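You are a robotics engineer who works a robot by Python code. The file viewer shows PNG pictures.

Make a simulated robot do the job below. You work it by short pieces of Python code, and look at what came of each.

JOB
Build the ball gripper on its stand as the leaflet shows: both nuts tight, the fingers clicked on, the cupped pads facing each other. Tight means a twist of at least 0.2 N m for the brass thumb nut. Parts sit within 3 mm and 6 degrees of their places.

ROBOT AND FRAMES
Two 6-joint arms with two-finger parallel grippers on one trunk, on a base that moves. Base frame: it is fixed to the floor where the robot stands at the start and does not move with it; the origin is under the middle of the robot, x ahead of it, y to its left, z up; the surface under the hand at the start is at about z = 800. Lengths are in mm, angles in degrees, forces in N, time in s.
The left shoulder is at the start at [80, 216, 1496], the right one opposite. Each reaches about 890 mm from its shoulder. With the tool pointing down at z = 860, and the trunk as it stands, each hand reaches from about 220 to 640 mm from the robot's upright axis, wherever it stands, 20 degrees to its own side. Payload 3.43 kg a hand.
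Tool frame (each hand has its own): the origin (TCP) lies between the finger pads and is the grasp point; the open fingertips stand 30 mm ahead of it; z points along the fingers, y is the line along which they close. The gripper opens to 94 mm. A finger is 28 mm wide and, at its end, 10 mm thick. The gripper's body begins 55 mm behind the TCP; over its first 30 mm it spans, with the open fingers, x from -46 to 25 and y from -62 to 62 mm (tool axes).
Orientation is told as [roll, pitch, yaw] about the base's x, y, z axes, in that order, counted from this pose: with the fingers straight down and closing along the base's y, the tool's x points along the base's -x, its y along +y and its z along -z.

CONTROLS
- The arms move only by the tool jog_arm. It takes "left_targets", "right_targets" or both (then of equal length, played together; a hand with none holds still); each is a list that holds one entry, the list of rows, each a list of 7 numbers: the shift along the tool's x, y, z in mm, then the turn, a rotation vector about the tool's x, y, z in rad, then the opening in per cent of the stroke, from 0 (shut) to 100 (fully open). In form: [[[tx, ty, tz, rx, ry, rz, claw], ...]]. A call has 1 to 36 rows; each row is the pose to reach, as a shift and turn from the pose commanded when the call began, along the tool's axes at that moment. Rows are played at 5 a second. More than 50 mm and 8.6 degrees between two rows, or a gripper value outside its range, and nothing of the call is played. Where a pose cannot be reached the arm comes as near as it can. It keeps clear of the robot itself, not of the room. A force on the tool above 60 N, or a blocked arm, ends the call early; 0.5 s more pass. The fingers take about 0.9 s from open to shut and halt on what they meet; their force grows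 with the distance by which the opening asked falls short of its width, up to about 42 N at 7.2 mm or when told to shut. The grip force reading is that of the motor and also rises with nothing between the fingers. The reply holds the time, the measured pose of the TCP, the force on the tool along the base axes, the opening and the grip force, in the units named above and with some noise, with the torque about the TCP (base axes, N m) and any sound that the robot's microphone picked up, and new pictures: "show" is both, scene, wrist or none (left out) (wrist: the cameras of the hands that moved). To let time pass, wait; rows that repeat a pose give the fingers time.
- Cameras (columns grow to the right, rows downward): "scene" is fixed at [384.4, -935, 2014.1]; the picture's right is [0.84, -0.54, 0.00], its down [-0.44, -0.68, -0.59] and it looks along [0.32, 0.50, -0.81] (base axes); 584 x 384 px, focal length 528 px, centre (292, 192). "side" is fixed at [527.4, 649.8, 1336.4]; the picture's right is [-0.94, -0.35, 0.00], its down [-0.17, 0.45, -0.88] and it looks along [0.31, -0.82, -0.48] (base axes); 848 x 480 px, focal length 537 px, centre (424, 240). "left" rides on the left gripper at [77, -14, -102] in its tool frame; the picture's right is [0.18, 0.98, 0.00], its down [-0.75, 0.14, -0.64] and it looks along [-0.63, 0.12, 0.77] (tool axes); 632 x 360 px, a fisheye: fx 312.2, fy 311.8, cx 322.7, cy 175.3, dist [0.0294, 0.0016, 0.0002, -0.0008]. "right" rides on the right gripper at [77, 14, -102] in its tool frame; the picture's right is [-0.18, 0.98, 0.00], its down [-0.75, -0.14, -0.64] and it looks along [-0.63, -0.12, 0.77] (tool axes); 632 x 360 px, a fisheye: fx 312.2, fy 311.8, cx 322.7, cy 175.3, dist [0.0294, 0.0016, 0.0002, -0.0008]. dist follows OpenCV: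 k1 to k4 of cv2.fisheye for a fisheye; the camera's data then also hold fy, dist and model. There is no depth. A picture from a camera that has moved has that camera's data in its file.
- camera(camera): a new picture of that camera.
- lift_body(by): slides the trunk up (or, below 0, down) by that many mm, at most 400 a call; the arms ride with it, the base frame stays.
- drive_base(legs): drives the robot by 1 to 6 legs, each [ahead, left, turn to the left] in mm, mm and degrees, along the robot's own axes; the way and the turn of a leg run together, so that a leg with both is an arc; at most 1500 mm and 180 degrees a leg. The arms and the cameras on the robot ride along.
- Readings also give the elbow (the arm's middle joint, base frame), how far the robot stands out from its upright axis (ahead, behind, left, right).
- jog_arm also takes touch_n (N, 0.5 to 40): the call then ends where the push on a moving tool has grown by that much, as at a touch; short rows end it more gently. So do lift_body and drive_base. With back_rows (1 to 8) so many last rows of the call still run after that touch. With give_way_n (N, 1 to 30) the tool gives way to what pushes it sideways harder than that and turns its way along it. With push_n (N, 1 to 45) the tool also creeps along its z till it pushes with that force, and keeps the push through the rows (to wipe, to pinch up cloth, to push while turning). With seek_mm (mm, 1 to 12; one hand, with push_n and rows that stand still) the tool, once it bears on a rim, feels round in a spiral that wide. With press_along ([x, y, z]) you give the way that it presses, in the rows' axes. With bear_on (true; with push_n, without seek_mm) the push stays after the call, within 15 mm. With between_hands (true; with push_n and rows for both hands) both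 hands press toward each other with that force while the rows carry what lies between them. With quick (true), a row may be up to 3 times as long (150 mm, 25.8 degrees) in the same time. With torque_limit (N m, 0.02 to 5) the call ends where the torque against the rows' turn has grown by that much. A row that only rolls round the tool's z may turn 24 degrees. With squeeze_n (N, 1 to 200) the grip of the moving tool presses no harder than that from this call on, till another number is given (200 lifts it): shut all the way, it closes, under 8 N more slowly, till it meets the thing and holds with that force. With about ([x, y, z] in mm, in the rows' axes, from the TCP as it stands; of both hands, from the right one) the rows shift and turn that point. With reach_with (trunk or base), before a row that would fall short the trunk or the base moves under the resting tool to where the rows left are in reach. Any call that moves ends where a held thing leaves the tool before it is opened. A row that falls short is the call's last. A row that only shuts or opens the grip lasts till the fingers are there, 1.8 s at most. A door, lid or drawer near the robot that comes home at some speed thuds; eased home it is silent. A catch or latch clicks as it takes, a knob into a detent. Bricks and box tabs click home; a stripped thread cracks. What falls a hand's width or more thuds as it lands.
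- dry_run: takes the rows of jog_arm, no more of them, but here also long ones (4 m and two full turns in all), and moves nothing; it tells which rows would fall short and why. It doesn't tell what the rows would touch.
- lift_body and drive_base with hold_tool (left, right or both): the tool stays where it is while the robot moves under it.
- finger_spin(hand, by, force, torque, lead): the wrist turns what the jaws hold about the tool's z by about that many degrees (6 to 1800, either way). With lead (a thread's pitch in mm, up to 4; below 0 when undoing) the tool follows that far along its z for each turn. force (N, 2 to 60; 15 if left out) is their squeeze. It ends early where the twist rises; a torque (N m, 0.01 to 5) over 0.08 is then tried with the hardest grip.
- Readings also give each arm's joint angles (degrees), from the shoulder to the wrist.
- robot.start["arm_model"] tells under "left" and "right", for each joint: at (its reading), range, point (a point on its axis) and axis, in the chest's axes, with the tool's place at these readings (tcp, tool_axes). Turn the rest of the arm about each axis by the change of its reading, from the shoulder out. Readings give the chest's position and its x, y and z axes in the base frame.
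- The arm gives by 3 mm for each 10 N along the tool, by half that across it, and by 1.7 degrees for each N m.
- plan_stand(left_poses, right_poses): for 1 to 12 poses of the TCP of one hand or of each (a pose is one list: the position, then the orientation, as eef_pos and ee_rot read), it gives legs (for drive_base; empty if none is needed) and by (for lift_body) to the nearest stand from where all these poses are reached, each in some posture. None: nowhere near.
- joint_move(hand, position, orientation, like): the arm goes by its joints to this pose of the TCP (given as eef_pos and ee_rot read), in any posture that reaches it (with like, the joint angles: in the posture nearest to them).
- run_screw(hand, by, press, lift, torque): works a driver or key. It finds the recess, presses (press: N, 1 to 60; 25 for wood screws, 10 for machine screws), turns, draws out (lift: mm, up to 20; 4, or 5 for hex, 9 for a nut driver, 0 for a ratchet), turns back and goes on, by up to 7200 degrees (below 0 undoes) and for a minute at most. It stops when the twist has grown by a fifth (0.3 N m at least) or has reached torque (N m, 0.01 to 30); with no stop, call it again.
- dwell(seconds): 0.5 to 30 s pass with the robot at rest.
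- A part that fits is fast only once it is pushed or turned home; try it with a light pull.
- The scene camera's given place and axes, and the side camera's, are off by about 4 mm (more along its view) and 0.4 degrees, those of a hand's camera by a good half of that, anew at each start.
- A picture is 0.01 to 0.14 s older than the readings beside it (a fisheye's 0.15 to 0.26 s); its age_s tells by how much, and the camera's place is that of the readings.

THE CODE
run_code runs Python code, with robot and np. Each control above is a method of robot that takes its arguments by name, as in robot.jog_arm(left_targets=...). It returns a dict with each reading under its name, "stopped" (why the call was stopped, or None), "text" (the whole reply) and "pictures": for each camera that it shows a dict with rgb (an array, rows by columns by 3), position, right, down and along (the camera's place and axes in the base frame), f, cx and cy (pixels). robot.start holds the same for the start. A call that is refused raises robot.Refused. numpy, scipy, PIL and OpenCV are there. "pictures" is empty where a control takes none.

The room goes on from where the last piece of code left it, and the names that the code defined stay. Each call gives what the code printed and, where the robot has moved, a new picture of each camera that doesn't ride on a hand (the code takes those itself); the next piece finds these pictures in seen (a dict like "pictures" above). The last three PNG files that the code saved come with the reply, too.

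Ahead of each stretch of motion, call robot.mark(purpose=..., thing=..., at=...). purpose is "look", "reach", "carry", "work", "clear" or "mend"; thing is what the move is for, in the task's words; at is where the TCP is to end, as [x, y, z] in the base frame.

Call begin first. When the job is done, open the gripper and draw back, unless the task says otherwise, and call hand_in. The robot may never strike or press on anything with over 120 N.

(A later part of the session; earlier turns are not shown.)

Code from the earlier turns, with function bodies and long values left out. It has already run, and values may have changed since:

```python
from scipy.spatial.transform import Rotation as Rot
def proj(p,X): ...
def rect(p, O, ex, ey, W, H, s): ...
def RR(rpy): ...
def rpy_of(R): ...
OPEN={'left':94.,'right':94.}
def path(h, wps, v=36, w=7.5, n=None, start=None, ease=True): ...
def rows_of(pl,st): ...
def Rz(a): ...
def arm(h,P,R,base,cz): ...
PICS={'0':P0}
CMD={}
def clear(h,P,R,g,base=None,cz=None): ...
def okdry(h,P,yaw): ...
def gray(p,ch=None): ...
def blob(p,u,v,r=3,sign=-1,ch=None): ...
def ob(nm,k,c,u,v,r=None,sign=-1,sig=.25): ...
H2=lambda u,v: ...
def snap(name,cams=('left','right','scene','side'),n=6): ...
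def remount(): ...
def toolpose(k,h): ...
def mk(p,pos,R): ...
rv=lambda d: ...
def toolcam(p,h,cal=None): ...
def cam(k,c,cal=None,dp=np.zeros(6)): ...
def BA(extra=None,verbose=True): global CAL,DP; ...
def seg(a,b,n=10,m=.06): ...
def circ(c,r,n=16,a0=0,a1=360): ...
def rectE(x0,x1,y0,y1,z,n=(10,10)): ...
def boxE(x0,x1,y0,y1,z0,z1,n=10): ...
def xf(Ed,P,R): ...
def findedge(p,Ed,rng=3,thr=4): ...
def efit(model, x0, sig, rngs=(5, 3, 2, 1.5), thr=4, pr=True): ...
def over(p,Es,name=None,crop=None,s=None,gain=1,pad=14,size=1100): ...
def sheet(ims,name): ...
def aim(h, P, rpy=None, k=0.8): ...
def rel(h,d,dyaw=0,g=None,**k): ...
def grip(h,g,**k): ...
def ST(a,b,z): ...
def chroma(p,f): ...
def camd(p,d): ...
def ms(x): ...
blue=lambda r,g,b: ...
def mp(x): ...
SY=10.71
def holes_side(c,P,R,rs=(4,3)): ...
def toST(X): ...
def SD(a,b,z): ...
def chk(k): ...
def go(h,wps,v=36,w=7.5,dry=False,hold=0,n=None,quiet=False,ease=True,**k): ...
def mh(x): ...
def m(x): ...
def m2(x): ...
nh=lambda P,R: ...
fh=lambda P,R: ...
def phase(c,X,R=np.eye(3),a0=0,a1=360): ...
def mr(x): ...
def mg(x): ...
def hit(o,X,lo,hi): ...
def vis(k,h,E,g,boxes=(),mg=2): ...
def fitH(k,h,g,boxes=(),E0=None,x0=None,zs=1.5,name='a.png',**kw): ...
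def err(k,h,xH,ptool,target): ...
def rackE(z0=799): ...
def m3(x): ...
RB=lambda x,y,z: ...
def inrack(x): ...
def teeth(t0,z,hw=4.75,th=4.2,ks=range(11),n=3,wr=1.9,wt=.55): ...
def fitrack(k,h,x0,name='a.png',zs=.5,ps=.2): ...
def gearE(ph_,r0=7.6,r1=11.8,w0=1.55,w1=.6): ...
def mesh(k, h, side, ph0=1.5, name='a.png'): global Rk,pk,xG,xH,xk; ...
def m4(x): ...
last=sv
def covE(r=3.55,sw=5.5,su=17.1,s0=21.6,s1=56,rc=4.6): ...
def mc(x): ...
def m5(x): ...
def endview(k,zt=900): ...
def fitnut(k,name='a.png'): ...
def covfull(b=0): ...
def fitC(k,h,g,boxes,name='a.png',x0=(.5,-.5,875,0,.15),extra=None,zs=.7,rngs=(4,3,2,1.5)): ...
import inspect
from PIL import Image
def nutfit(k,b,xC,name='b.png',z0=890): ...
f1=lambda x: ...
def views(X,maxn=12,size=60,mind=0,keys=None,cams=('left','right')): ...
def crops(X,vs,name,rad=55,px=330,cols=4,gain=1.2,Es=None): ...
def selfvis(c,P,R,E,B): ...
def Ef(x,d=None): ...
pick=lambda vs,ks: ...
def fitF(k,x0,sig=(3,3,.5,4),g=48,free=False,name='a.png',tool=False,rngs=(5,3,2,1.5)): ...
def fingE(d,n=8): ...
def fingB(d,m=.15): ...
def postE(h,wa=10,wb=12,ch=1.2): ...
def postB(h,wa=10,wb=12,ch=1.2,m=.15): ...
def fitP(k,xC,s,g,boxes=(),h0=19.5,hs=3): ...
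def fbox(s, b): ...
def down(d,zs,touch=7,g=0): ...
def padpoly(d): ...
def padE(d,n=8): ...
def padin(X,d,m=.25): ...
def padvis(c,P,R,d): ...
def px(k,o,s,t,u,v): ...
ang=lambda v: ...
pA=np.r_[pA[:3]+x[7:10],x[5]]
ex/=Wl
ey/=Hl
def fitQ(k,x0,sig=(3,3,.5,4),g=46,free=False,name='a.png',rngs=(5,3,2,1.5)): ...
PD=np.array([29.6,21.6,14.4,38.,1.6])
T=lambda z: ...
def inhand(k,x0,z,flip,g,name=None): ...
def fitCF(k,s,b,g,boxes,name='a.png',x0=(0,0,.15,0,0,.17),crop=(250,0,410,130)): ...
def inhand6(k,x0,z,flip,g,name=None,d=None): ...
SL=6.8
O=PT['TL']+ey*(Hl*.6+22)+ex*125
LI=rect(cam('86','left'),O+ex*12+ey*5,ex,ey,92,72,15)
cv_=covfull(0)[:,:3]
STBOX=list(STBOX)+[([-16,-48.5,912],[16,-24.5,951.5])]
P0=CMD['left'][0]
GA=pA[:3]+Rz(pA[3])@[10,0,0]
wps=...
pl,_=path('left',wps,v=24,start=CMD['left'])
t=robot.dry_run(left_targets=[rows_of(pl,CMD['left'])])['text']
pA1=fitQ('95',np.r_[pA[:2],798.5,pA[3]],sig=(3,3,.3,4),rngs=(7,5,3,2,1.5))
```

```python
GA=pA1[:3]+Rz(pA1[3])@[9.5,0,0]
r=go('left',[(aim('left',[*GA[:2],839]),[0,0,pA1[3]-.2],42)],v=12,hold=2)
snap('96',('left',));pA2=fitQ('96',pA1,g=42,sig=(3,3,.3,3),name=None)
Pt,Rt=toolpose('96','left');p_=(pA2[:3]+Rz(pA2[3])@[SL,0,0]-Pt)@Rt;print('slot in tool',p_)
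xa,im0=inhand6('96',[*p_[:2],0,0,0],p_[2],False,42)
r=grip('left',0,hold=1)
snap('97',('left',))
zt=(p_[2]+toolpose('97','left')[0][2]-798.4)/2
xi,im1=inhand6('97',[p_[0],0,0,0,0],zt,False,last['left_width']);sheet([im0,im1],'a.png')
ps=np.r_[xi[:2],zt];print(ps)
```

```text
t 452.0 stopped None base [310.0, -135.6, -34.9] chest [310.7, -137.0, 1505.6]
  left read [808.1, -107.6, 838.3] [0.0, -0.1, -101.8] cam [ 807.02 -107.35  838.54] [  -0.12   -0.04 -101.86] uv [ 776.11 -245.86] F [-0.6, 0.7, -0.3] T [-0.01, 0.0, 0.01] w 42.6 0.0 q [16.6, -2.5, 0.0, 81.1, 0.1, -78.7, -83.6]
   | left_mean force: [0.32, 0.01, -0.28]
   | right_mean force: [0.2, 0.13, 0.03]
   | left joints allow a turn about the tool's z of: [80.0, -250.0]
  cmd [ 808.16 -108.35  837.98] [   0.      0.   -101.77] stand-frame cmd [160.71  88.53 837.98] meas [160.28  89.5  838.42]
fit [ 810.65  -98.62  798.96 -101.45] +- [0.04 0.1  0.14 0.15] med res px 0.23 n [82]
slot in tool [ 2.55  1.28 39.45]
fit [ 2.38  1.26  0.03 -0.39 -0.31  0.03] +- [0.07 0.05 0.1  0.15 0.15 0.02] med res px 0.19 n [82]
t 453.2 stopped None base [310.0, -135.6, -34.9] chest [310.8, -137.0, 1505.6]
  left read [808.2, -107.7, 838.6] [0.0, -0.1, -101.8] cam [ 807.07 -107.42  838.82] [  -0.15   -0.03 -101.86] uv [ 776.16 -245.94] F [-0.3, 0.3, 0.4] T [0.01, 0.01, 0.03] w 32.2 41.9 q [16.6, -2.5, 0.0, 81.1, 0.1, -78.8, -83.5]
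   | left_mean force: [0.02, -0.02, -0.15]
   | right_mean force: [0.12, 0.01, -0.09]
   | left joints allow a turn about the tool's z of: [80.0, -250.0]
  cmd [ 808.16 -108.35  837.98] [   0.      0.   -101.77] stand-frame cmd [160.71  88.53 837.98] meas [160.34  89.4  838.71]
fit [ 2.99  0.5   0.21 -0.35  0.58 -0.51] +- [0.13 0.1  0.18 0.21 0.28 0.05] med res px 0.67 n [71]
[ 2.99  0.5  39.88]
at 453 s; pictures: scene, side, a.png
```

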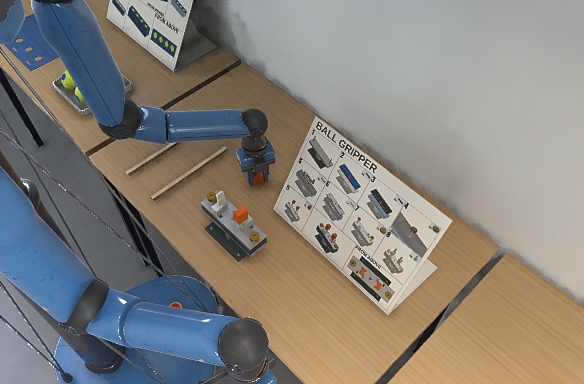

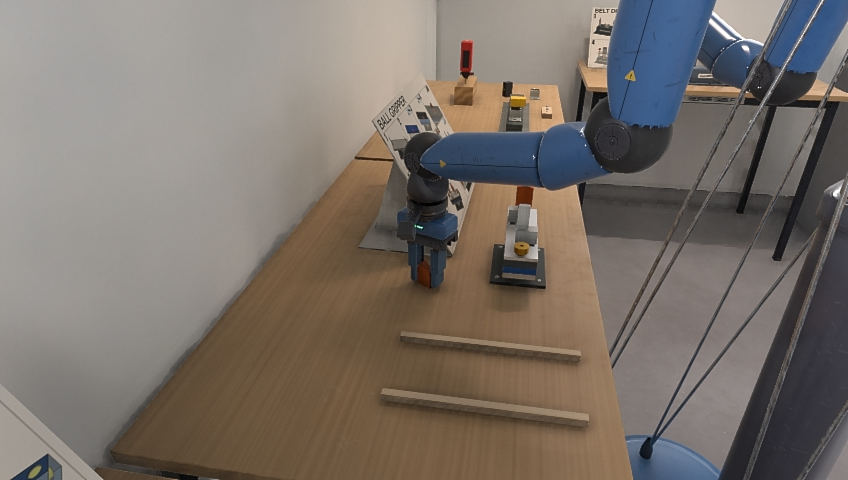

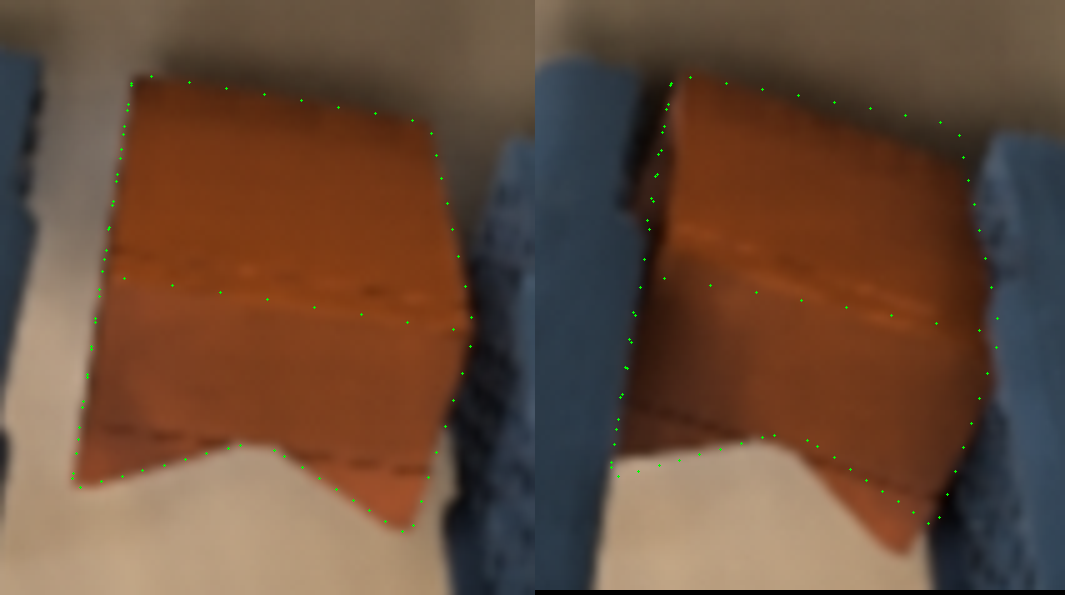

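```python
ims=[]
for y0 in(8,11):
    xi,im=inhand6('97',[2.2,2,0,0,y0],zt,False,last['left_width']);ims.append(im)
    xi,im=inhand6('97',xi,zt,False,last['left_width']);ims[-1]=im
sheet(ims,'a.png')
```

```text
fit [ 2.32  1.68 -0.98 -1.61  4.06 -0.61] +- [0.2  0.12 0.19 0.32 0.24 0.05] med res px 0.74 n [65]
fit [ 2.94  1.59 -0.78 -0.6   3.63 -0.48] +- [0.12 0.11 0.2  0.2  0.28 0.05] med res px 0.76 n [70]
fit [ 0.41  0.56  0.28 -3.48 10.97  0.14] +- [0.09 0.09 0.16 0.17 0.21 0.04] med res px 0.4 n [60]
fit [ 0.44  0.47  0.33 -3.48 11.09  0.15] +- [0.08 0.09 0.16 0.17 0.22 0.04] med res px 0.41 n [62]
at 453 s; pictures: a.png
```

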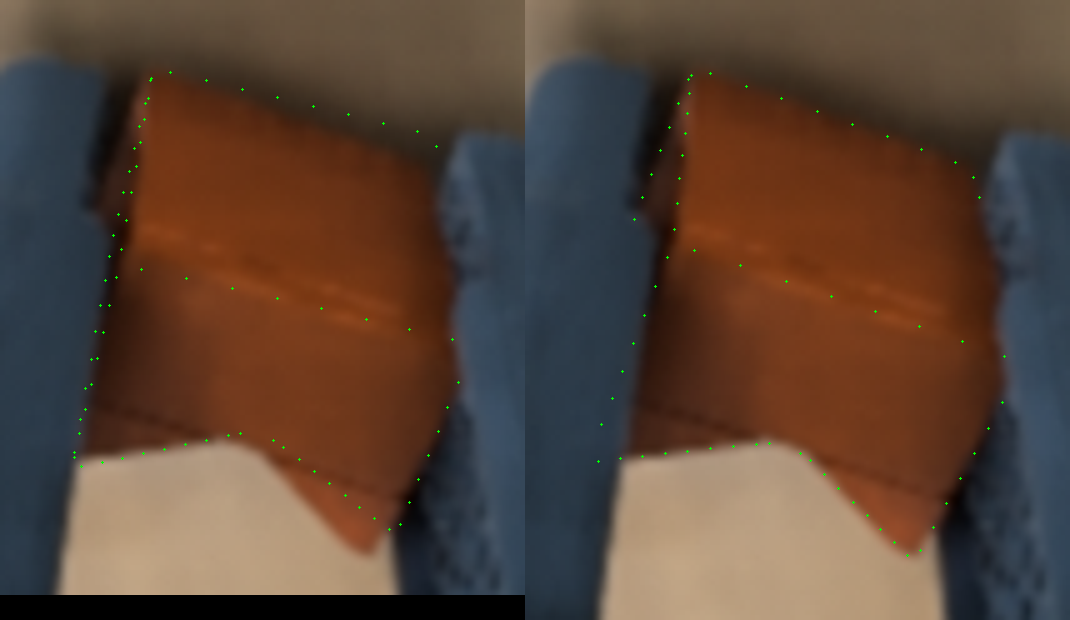

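```python
def inhand7(k,x0,flip,g,zs=.5,size=620,gain=1.6):
    d=PD;tc=toolcam(PICS[k]['left'],'left');R0=np.diag([1,-1,-1.]) if flip else np.diag([-1,1,-1.])
    RP=lambda x:(x[:3]-rv([x[3],x[4],0])@Rz(x[5])@R0@[SL,0,0],rv([x[3],x[4],0])@Rz(x[5])@R0)
    x0=np.array(x0,float);P,R=RP(x0);Pt,Rt=toolpose(k,'left')
    ok=padvis(tc,P,R,d)&vis(k,'left',xf(xf(padE(d),P,R),Pt,Rt),g,mg=.7)
    def f(x):
        E=padE(d+np.array([2,2,2,0,0])*x[6]);E[:,0]-=x[6];return [(tc,xf(E[ok],*RP(x)))]
    x=efit(f,[*x0[:6],0],[3,2,zs,2,4,4,.1],thr=2,rngs=(4,3,2,1.5));E=f(x)[0][1]
    return x,over(tc,[E[:1],E],None,size=size,gain=gain),RP(x)
snap('98',n=12)
ims=[]
for x0 in([1.5,1,39.9,0,0,12],[.4,.5,39.9,0,-3.5,13],[-1,.5,39.5,0,-5,12]):
    xi,im,(Pp,Rp)=inhand7('98',x0,False,32.2,zs=.05,size=520);ims.append(im)
sheet(ims,'a.png')
ims=[];Pt,Rt=toolpose('98','left')
for h in('side','scene'):
    c=cam('98',h);u,v=proj(c,Pt-[0,0,20]).astype(int);ims.append(Image.fromarray(np.uint8(c['rgb'])).crop((u-25,v-30,u+25,v+25)).resize((600,660),Image.BICUBIC))
sheet(ims,'b.png')
```

```text
fit [ 0.43  0.33 39.9   0.97 -3.39 11.29  0.15] +- [0.09 0.12 0.05 0.21 0.16 0.23 0.04] med res px 0.36 n [56]
fit [ 0.43  0.44 39.9   0.76 -3.41 11.1   0.14] +- [0.09 0.09 0.05 0.17 0.16 0.22 0.04] med res px 0.31 n [57]
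fit [ 0.66  0.4  39.5   0.73 -3.46 11.1   0.1 ] +- [0.09 0.09 0.05 0.17 0.16 0.22 0.04] med res px 0.31 n [57]
at 453 s; pictures: a.png, b.png
```

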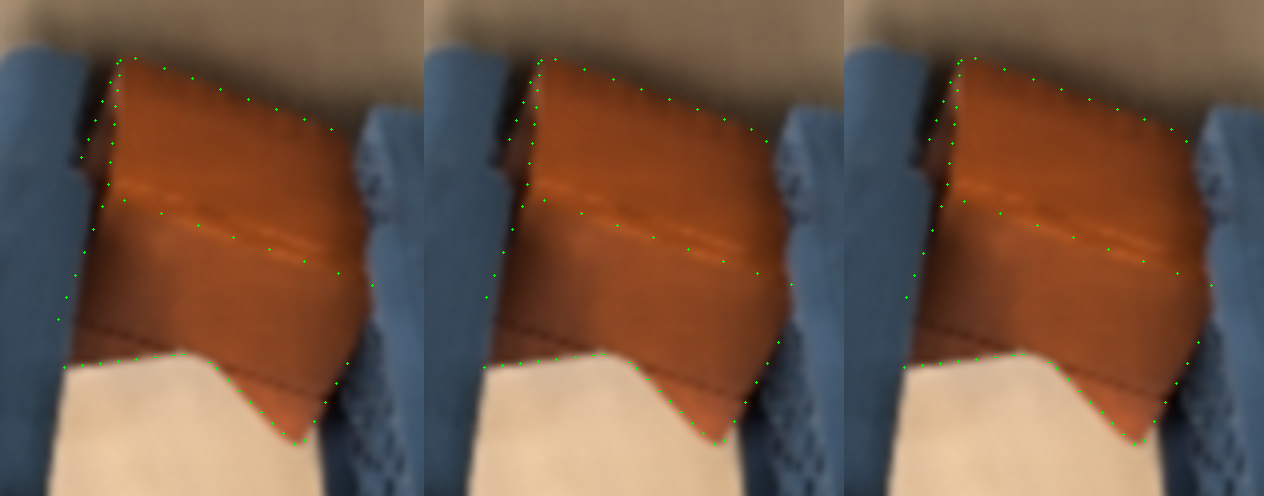

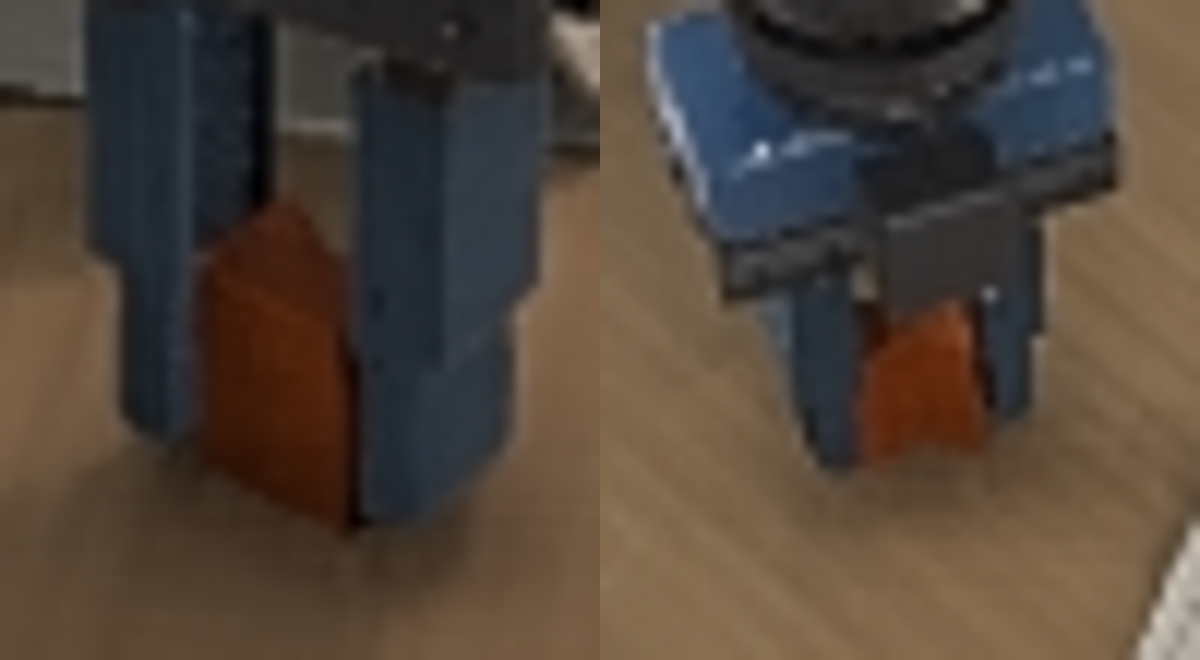

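```python
R0=np.diag([-1,1,-1.]);Rp=rv([.5,-3.05,0])@Rz(11.3)@R0;ps=np.array([.8,.45,39.5])
RT=Rz(SY+.1-90)@Rp.T;print(rpy_of(RT))
T=lambda z:ST(.3,41,z)-RT@ps
robot.mark(purpose='carry',thing='second cupped pad',at=[float(x) for x in T(912.3)])
P0=CMD['left'][0]
wps=[(P0+[0,0,50],None,None),(ST(62,58,1003),RT,None),(T(967),None,None),(T(953.5),None,None)]
pl,_=path('left',wps,v=28,start=CMD['left'])
for p in pl: print(toST(p[0]+p[1]@ps),rpy_of(p[1]).round(),clear('left',p[0],p[1],33))
t=robot.dry_run(left_targets=[rows_of(pl,CMD['left'])])['text'];print(len(pl),t)
assert 'every row' in t
r=go('left',wps,v=28,hold=2)
snap('99',n=10)
Image.fromarray(np.uint8(PICS['99']['left']['rgb'])).resize((1264,720),Image.LANCZOS).save('c.png')
xi,im,_=inhand7('99',[.7,.4,39.5,.6,-3.4,11.1],False,32.2,zs=.05);im.save('b.png')
pb=[([-19,-17,0],[11,17,41])]
xq,tip=fitCF('99',1,41,32.2,pb,'a.png',x0=(0,-.5,.1,0,0,.2))
Pt,Rt=toolpose('99','left');e=toST(tip)-toST(Pt+Rt@ps);print(e,rpy_of(Rt))
```

```text
[  0.5    3.05 -67.88]
[161.43  89.09 810.17] [   0.    0. -102.] {'fore': 98, 'elbow': 389, 'hand': 53, 'cam': 171, 'r': 557, 'j6': 81, 'az': 16}
[160.14  88.7  835.64] [   0.    0. -102.] {'fore': 108, 'elbow': 396, 'hand': 58, 'cam': 173, 'r': 536, 'j6': 86, 'az': 16}
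[151.6   86.27 858.2 ] [ -0.   0. -99.] {'fore': 120, 'elbow': 404, 'hand': 60, 'cam': 178, 'r': 514, 'j6': 90, 'az': 15}
[136.12  81.91 877.99] [ -0.   1. -93.] {'fore': 136, 'elbow': 415, 'hand': 67, 'cam': 187, 'r': 493, 'j6': 94, 'az': 12}
[119.48  77.2  897.34] [ -0.   1. -87.] {'fore': 154, 'elbow': 424, 'hand': 80, 'cam': 200, 'r': 472, 'j6': 97, 'az': 9}
[102.8   72.49 916.69] [  0.   2. -82.] {'fore': 173, 'elbow': 432, 'hand': 90, 'cam': 216, 'r': 451, 'j6': 101, 'az': 6}
[ 86.08  67.76 936.04] [  0.   2. -76.] {'fore': 193, 'elbow': 438, 'hand': 105, 'cam': 234, 'r': 432, 'j6': 105, 'az': 3}
[ 68.6   62.76 953.8 ] [  0.   3. -70.] {'fore': 214, 'elbow': 442, 'hand': 123, 'cam': 254, 'r': 414, 'j6': 109, 'az': 0}
[ 47.51  56.24 963.36] [  1.   3. -68.] {'fore': 234, 'elbow': 448, 'hand': 140, 'cam': 272, 'r': 401, 'j6': 111, 'az': -5}
[ 23.28  48.42 965.74] [  1.   3. -68.] {'fore': 254, 'elbow': 454, 'hand': 157, 'cam': 288, 'r': 394, 'j6': 111, 'az': -10}
[  2.95  41.86 962.26] [  1.   3. -68.] {'fore': 269, 'elbow': 459, 'hand': 170, 'cam': 299, 'r': 393, 'j6': 110, 'az': -14}
[  0.3  41.  953.5] [  1.   3. -68.] {'fore': 267, 'elbow': 461, 'hand': 168, 'cam': 297, 'r': 399, 'j6': 109, 'az': -15}
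12 every row is in reach
t 456.1 stopped None base [310.0, -135.6, -34.9] chest [311.0, -137.0, 1505.6]
  left read [659.8, -188.1, 992.9] [0.4, 3.2, -67.8] cam [ 659.86 -188.49  993.69] [  0.5    3.27 -67.88] uv [ 617.1  -300.21] F [0.0, -0.3, -0.3] T [0.03, -0.01, 0.0] w 32.2 42.1 q [-15.1, -15.7, 0.0, 121.5, -1.5, -108.7, -18.2]
   | left_mean force: [0.0, -0.17, -0.13]
   | right_mean force: [0.31, -0.16, 0.13]
   | left joints allow a turn about the tool's z of: [150.0, -190.0]
  cmd [ 659.73 -187.84  992.9 ] [  0.5    3.05 -67.88] stand-frame cmd [  0.09  38.   992.9 ] meas [  0.11  37.54 993.29]
fit [ 0.62  0.75 39.5   0.12 -3.27 10.58  0.01] +- [0.08 0.08 0.05 0.15 0.13 0.19 0.03] med res px 0.26 n [56]
fit [-0.59 -1.14 -0.19 -1.7  -0.29  0.27] +- [0.09 0.07 0.09 0.07 0.1  0.04] med res px 0.29 n [79, 83]
a.png crop (250, 0, 410, 130) s 7
[-2.4  -1.08 -6.31] [  0.44   3.23 -67.83]
at 456 s; pictures: scene, side, c.png, b.png, a.png
```

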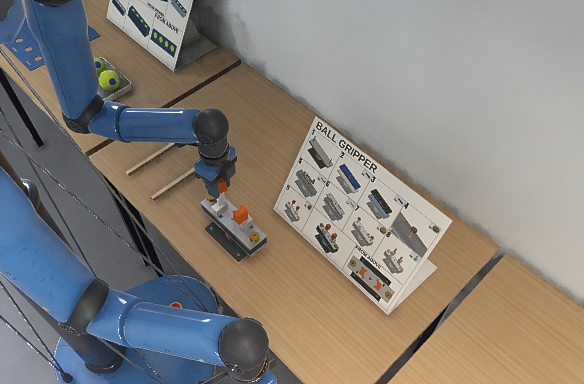

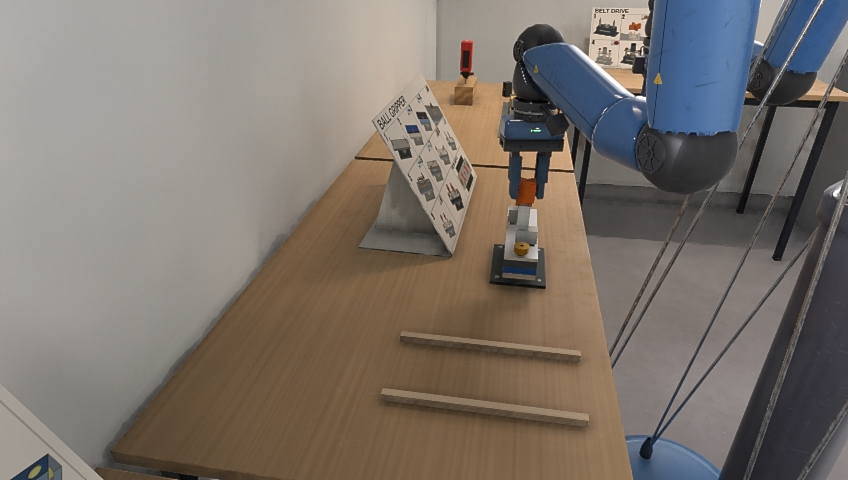

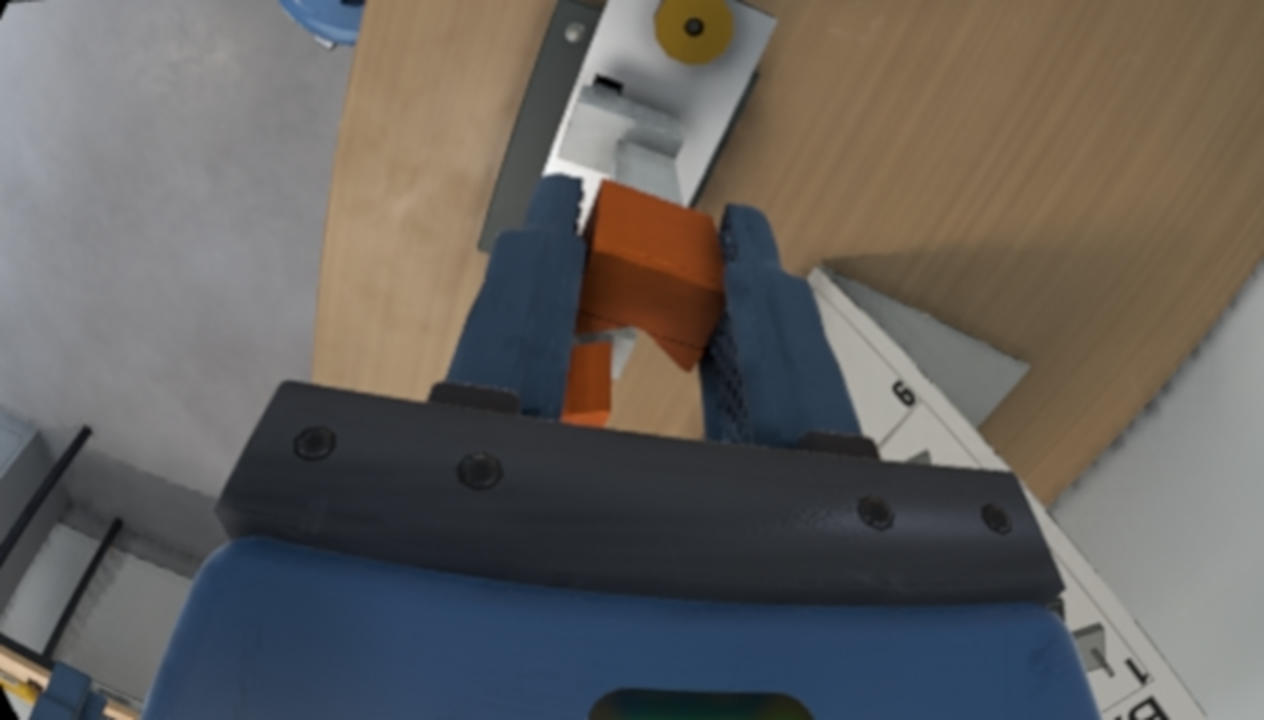

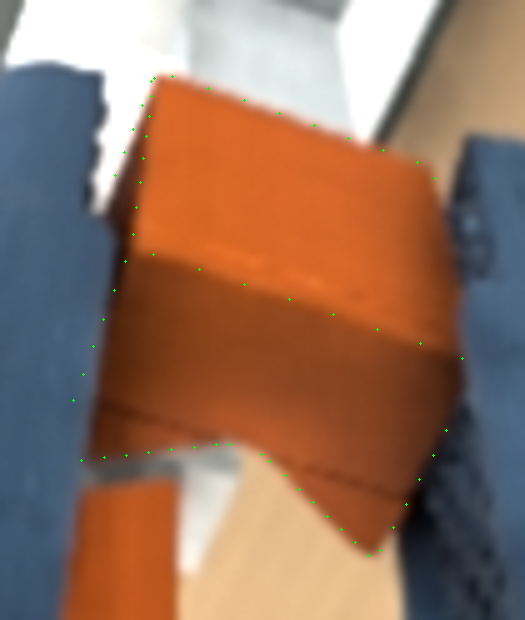

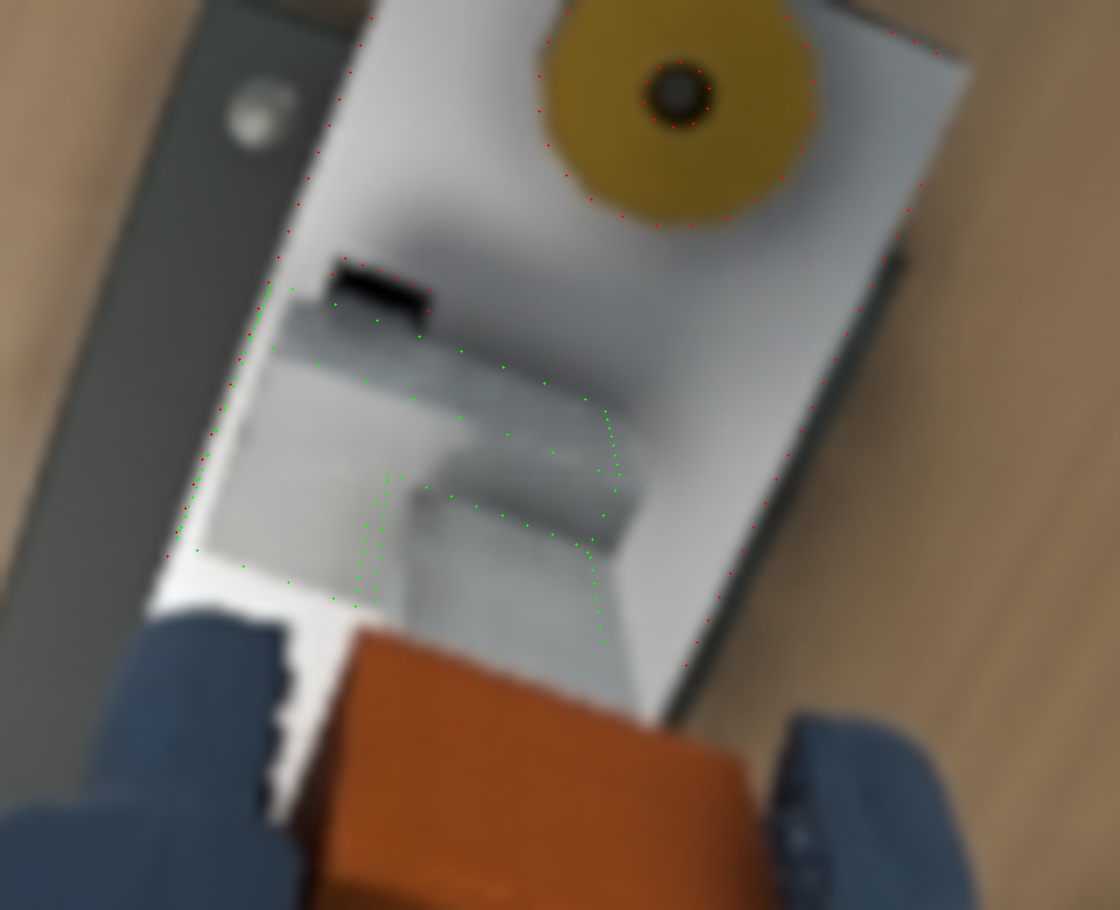

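```python
src=inspect.getsource(fitCF).replace("ok2=selfvis(c,P,R,E,fingB(FD))","ok2=(E[:,0]>-24)&selfvis(c,P,R,E,fingB(FD))").replace("rngs=(4,3,2,1.5)","rngs=(3,2,1.5,1.5)")
exec(src)
ps=np.array([.8,.6,39.5])
xq,tip=fitCF('99',1,40.8,32.2,pb,'a.png',x0=(-.6,-1.1,0,.6,0,.2))
Pt,Rt=toolpose('99','left');e=toST(tip)-toST(Pt+Rt@ps);print(e,rpy_of(Rt))
Rp=rv([.3,-3.0,0])@Rz(11.0)@R0;M=Rz(SY-90).T@Rt@Rp;print(np.degrees(Rot.from_matrix(M).as_rotvec()))
```

```text
fit [-0.61 -1.15 -0.22  0.81 -0.39  0.27] +- [0.1  0.07 0.09 0.07 0.09 0.04] med res px 0.2 n [78, 57]
a.png crop (250, 0, 410, 130) s 7
[-0.04 -1.42 -6.31] [  0.44   3.23 -67.83]
[0.09 0.25 0.44]
at 456 s; pictures: a.png
```

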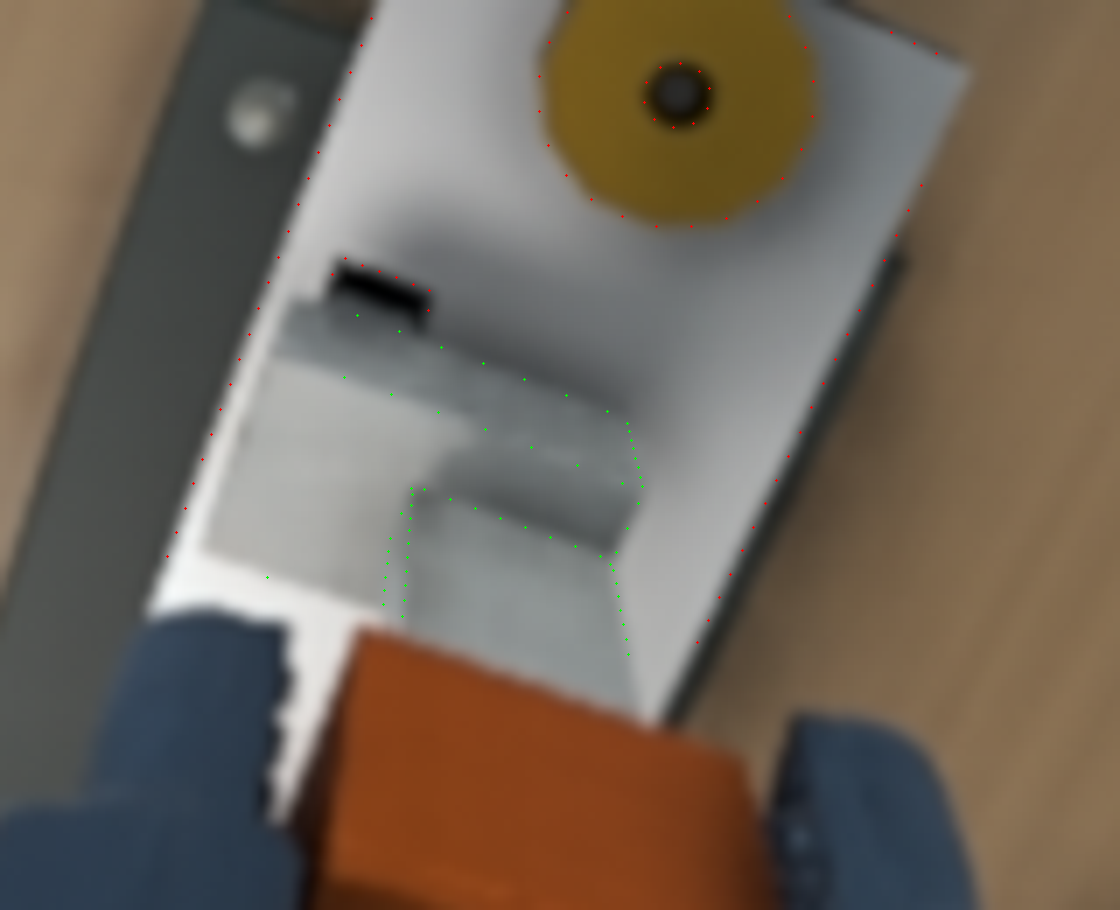

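```python
r=rel('left',SD(.2,-1.2,-5),dyaw=-.4,n=2,hold=2)
snap('100',('left',),n=10)
xq,tip=fitCF('100',1,40.6,32.2,pb,None,x0=(-.6,-1.1,0,.8,0,.2))
Pt,Rt=toolpose('100','left');e=toST(tip)-toST(Pt+Rt@ps);print(e,np.degrees(Rot.from_matrix(Rz(SY-90).T@Rt@Rp).as_rotvec()))
```

```text
t 457.1 stopped None base [310.0, -135.6, -34.9] chest [310.7, -137.0, 1505.6]
  left read [659.8, -189.2, 988.8] [0.5, 3.2, -68.3] cam [ 660.15 -189.6   989.38] [  0.5    3.19 -68.41] uv [ 617.2  -301.35] F [0.4, 0.1, 0.3] T [0.0, -0.01, 0.0] w 32.2 41.9 q [-15.3, -15.5, 0.0, 120.5, -1.6, -107.8, -18.6]
   | left_mean force: [0.17, -0.23, -0.25]
   | right_mean force: [-0.29, -0.45, -0.21]
   | left joints allow a turn about the tool's z of: [150.0, -190.0]
  cmd [ 660.15 -188.99  987.9 ] [  0.5    3.05 -68.28] stand-frame cmd [  0.29  36.8  987.9 ] meas [  0.04  36.43 989.09]
fit [-0.69 -0.5  -0.23  0.73 -0.26  0.31] +- [0.09 0.06 0.09 0.07 0.09 0.04] med res px 0.19 n [77, 55]
[-0.21  0.28 -2.1 ] [ 0.16  0.23 -0.07]
at 457 s; pictures: scene, side
```

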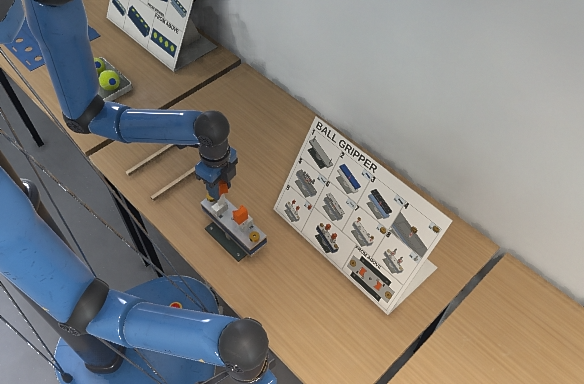

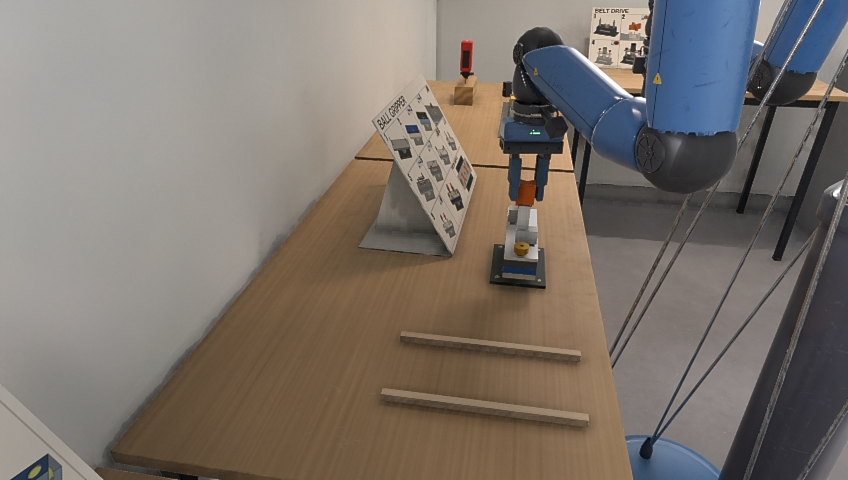

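```python
r=down((0,.1),[1,2,3,4,5,6.5,8,10.5,13,16,19,22,25,28,31,33,35,37,39,41],touch=9)
snap('101',n=10)
xi,im,_=inhand7('101',[.7,.6,39.5,.3,-3.3,10.8],False,32.2,zs=.05);im.save('b.png')
xq,tip=fitCF('101',1,40.6,32.2,pb,'a.png',x0=(-.6,-.8,0,.8,0,.2),crop=(240,0,420,140))
Pt,Rt=toolpose('101','left');e=toST(tip)-toST(Pt+Rt@ps);print(e,rpy_of(Rt))
```

```text
t 461.8 stopped stopped in row 20 (left hand): the force on the tool changed by as much as was asked; the commanded pose now lies on the row's line, as far along as the tool got base [310.0, -135.6, -34.9] chest [310.9, -137.0, 1505.5]
  left read [661.2, -189.1, 951.6] [0.5, 3.2, -68.3] cam [ 659.5  -189.64  952.01] [  0.48   3.24 -68.3 ] uv [ 616.55 -301.28] F [1.1, -0.5, 2.2] T [0.0, 0.0, -0.01] w 32.2 41.8 q [-15.3, -16.0, 0.0, 114.4, -1.5, -101.3, -18.4]
   | left joints allow a turn about the tool's z of: [150.0, -190.0]
   | stopped in row 20 (left hand): the force on the tool changed by as much as was asked; the commanded pose now lies on the row's line, as far along as the tool got
cmd [  0.29  36.9  951.31]
fit [ 0.69  0.74 39.5   0.08 -3.23 10.49  0.01] +- [0.1  0.08 0.05 0.16 0.16 0.2  0.04] med res px 0.33 n [59]
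fit [-0.51 -0.55 -0.21  1.26 -0.94  0.04] +- [0.13 0.06 0.11 0.14 0.09 0.04] med res px 0.3 n [71, 23]
a.png crop (240, 0, 420, 140) s 7
[ 0.13 -0.42 35.18] [  0.49   3.22 -68.3 ]
at 462 s; pictures: scene, side, b.png, a.png
```

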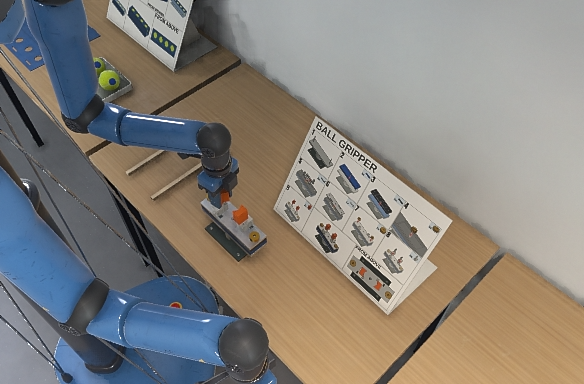

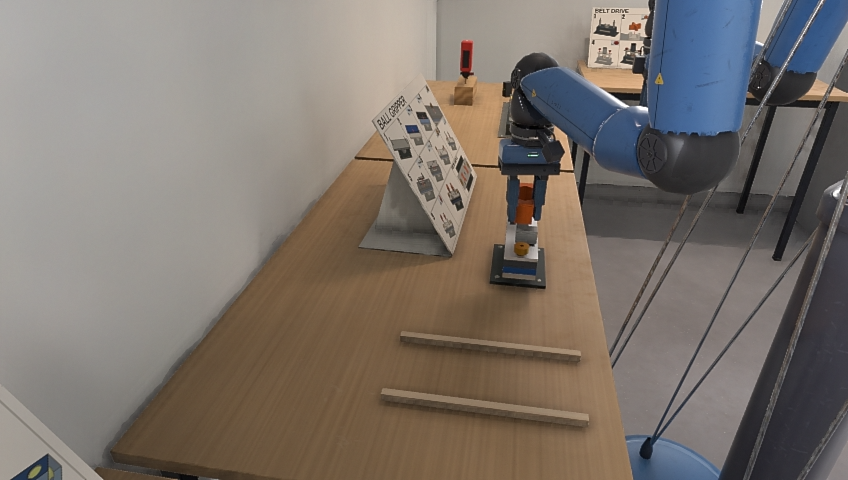

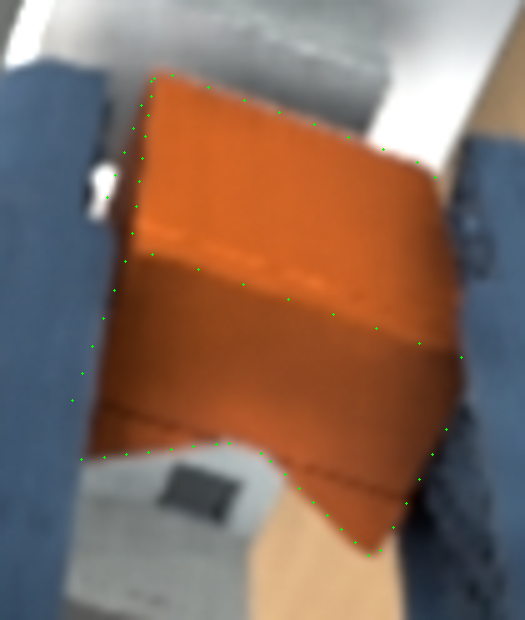

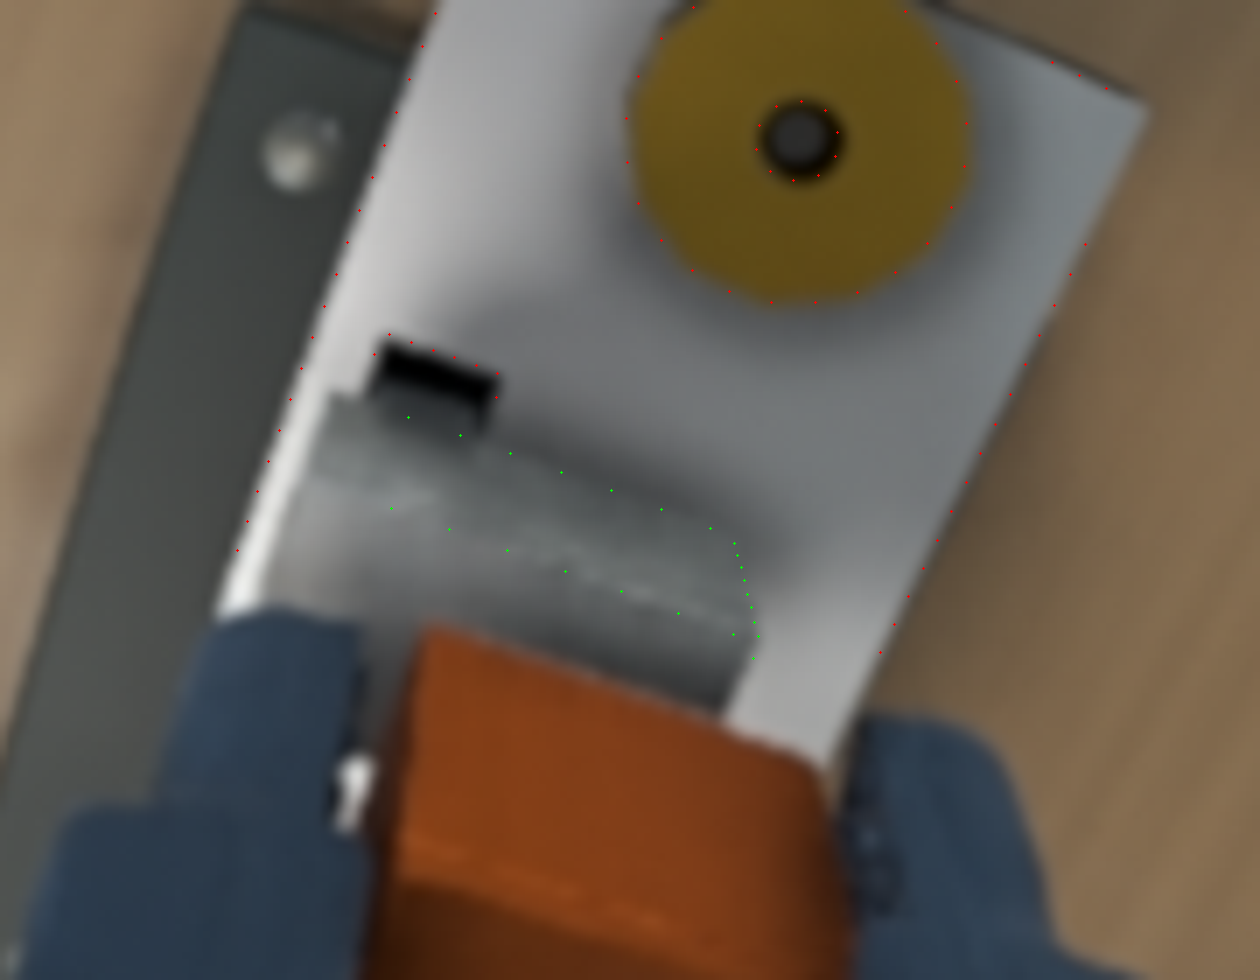

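```python
pts=np.array([ST(a,b,z) for a,b,z in[(0,40,951),(0,-40,951),(0,85,891),(0,-85,891),(28,98,875),(-28,-98,875),(28,-98,875),(-28,98,875),(0,40,900),(0,-40,900)]])
tc=toolcam(PICS['101']['left'],'left');best=[]
for a in(-20,20,60,100,130):
  for b in(110,140,170,200):
    for y in(-68,-50,-35,-20,-5):
        P,R=ST(a,b,1005),RR([0,0,y]);X=(pts-P)@R;uv=proj(tc,X);ok=(uv[:,0]>10)&(uv[:,0]<620)&(uv[:,1]>6)&(uv[:,1]<350)
        for lo,hi in [([-46,-64,-80],[26,64,-50])]+[([-16,min(s*21,s*40),-55],[16,max(s*21,s*40),31]) for s in(1,-1)]: ok&=~hit(tc['position'],X,lo,hi)
        if ok.all():
            cl=clear('left',P,R,46);A=arm('left',P,R,last['robot x, y, heading'],1505.6);print(a,b,y,cl,round(A['d']))
```

```text
-20 200 -5 {'fore': 352, 'elbow': 615, 'hand': 274, 'cam': 404, 'r': 317, 'j6': 98, 'az': 21} 115
20 170 -5 {'fore': 306, 'elbow': 558, 'hand': 228, 'cam': 359, 'r': 338, 'j6': 103, 'az': 17} 164
20 200 -5 {'fore': 323, 'elbow': 567, 'hand': 248, 'cam': 375, 'r': 332, 'j6': 102, 'az': 27} 152
60 200 -20 {'fore': 296, 'elbow': 522, 'hand': 231, 'cam': 357, 'r': 351, 'j6': 105, 'az': 31} 190
at 462 s; pictures: none, as the robot has not moved
```

```python
P0=CMD['left'][0];PF_=ST(100,185,1005)
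wps=[(P0+[0,0,50],None,None),(ST(40,95,1006),[0,0,-52],None),(PF_,[0,0,-25],None)]
OPEN['left']=46;pl,_=path('left',wps,v=24,start=CMD['left']);OPEN['left']=0
t=robot.dry_run(left_targets=[rows_of(pl,CMD['left'])])['text'];print(t,[toST(p[0]).round().tolist() for p in pl[:5]],clear('left',*pl[-1]))
assert 'every row' in t
robot.mark(purpose='clear',thing='second cupped pad',at=[float(x) for x in PF_])
r=rel('left',[0,0,.5],g=46,n=1,hold=2)
assert last['left_width']>42
r=go('left',wps,v=24,hold=2)
snap('102',n=12)
Image.fromarray(np.uint8(PICS['102']['left']['rgb'])).resize((1264,720),Image.LANCZOS).save('a.png')
ims=[]
for h,w in(('side',70),('scene',50)):
    c=cam('102',h);u,v=proj(c,ST(0,0,885)).astype(int);ims.append(Image.fromarray(np.uint8(c['rgb'])).crop((u-w,v-w,u+w,v+w)).resize((700,700),Image.BICUBIC))
sheet(ims,'b.png')
Image.fromarray(np.uint8(PICS['102']['right']['rgb'])).resize((1264,720),Image.LANCZOS).save('c.png')
```

```text
left hand would fall short: row 11 (row 11: the arm would meet the robot's body; short by 9.0 mm and 2.0 degrees; no clear posture reaches the last pose from here; it does with the base 0.0 mm ahead and 100.0 to the left; it does with the tool turned by [14.0, 5.0, 0.0] degrees about the base axes; with reach_with the robot looks for a place from which the rows are in reach) [[0.0, 37.0, 962.0], [1.0, 37.0, 984.0], [6.0, 45.0, 999.0], [17.0, 61.0, 1003.0], [30.0, 80.0, 1005.0]] {'fore': 262, 'elbow': 479, 'hand': 200, 'cam': 324, 'r': 376, 'j6': 107, 'az': 30}
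Traceback (most recent call last):
  File "code155", line 5, in <module>
    assert 'every row' in t
           ^^^^^^^^^^^^^^^^
AssertionError
at 462 s; pictures: scene, side
```

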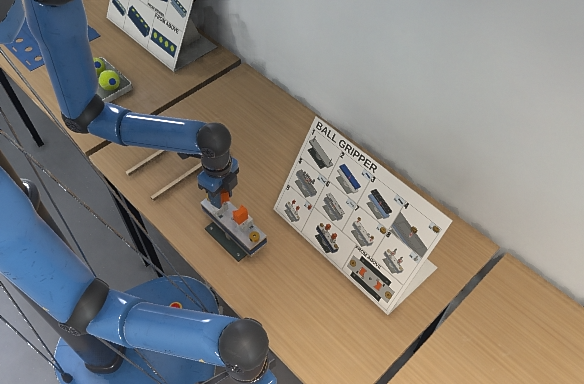

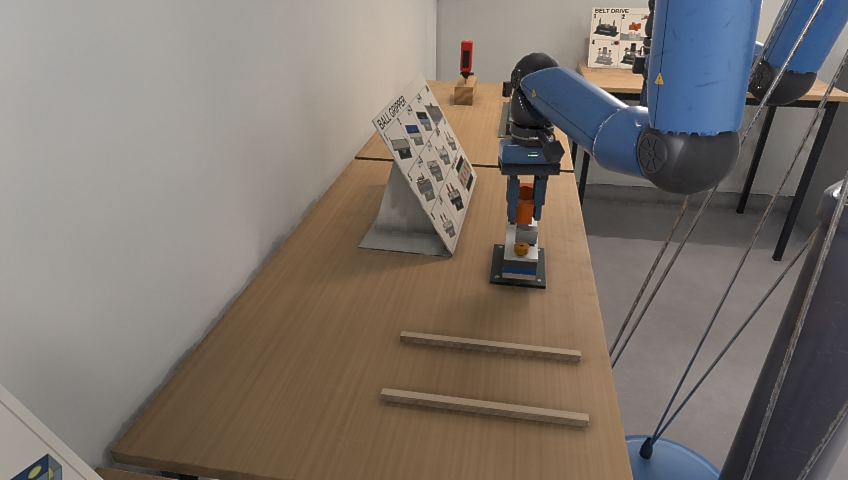

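```python
P0=CMD['left'][0];PF_=ST(130,160,1005)
wps=[(P0+[0,0,50],None,None),(ST(55,88,1006),[0,0,-58],None),(PF_,[0,0,-42],None)]
OPEN['left']=46;pl,_=path('left',wps,v=24,start=CMD['left']);OPEN['left']=0
t=robot.dry_run(left_targets=[rows_of(pl,CMD['left'])])['text'];print(t,[toST(p[0]).round().tolist() for p in pl[:5]],clear('left',*pl[-1]))
assert 'every row' in t
robot.mark(purpose='clear',thing='second cupped pad',at=[float(x) for x in PF_])
r=rel('left',[0,0,.5],g=46,n=1,hold=2)
assert last['left_width']>42
r=go('left',wps,v=24,hold=2)
snap('102',n=12)
Image.fromarray(np.uint8(PICS['102']['left']['rgb'])).resize((1264,720),Image.LANCZOS).save('a.png')
ims=[]
for h,w in(('side',70),('scene',50)):
    c=cam('102',h);u,v=proj(c,ST(0,0,885)).astype(int);ims.append(Image.fromarray(np.uint8(c['rgb'])).crop((u-w,v-w,u+w,v+w)).resize((700,700),Image.BICUBIC))
sheet(ims,'b.png')
Image.fromarray(np.uint8(PICS['102']['right']['rgb'])).resize((1264,720),Image.LANCZOS).save('c.png')
```

```text
every row is in reach [[0.0, 37.0, 962.0], [1.0, 37.0, 984.0], [7.0, 44.0, 999.0], [22.0, 57.0, 1003.0], [39.0, 73.0, 1005.0]] {'fore': 229, 'elbow': 445, 'hand': 172, 'cam': 295, 'r': 400, 'j6': 109, 'az': 26}
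t 463.0 stopped None base [310.0, -135.6, -34.9] chest [310.8, -137.0, 1505.6]
  left read [661.1, -189.1, 951.4] [0.5, 3.2, -68.3] cam [ 659.41 -189.64  951.82] [  0.48   3.24 -68.29] uv [ 616.46 -301.27] F [1.0, -0.4, -0.1] T [0.03, -0.01, -0.01] w 46.2 0.1 q [-15.3, -16.1, 0.0, 114.3, -1.5, -101.2, -18.4]
   | left_mean force: [-0.67, -0.08, -0.02]
   | right_mean force: [0.32, -0.1, -0.15]
   | left joints allow a turn about the tool's z of: [150.0, -190.0]
  cmd [ 660.13 -188.89  951.81] [  0.5    3.05 -68.28] stand-frame cmd [  0.29  36.9  951.81] meas [  0.33  36.4  951.61]
t 465.8 stopped None base [310.0, -135.6, -34.9] chest [310.5, -137.1, 1505.6]
  left read [764.3, -46.4, 1005.5] [0.1, 0.0, -42.1] cam [ 765.24  -44.95 1005.47] [  0.1   -0.09 -42.02] uv [ 745.81 -177.15] F [-0.3, 0.0, -0.1] T [-0.01, 0.0, -0.02] w 46.2 0.0 q [26.3, -12.9, 0.0, 121.2, 0.0, -108.3, -33.5]
   | left_mean force: [-0.23, 0.1, 0.29]
   | right_mean force: [-0.18, 0.0, 0.58]
   | left joints allow a turn about the tool's z of: [130.0, -200.0]
  cmd [ 764.7   -43.83 1005.  ] [  0.   0. -42.] stand-frame cmd [ 130.  160. 1005.] meas [ 129.72  158.17 1005.48]
at 466 s; pictures: scene, side, a.png, b.png, c.png
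```

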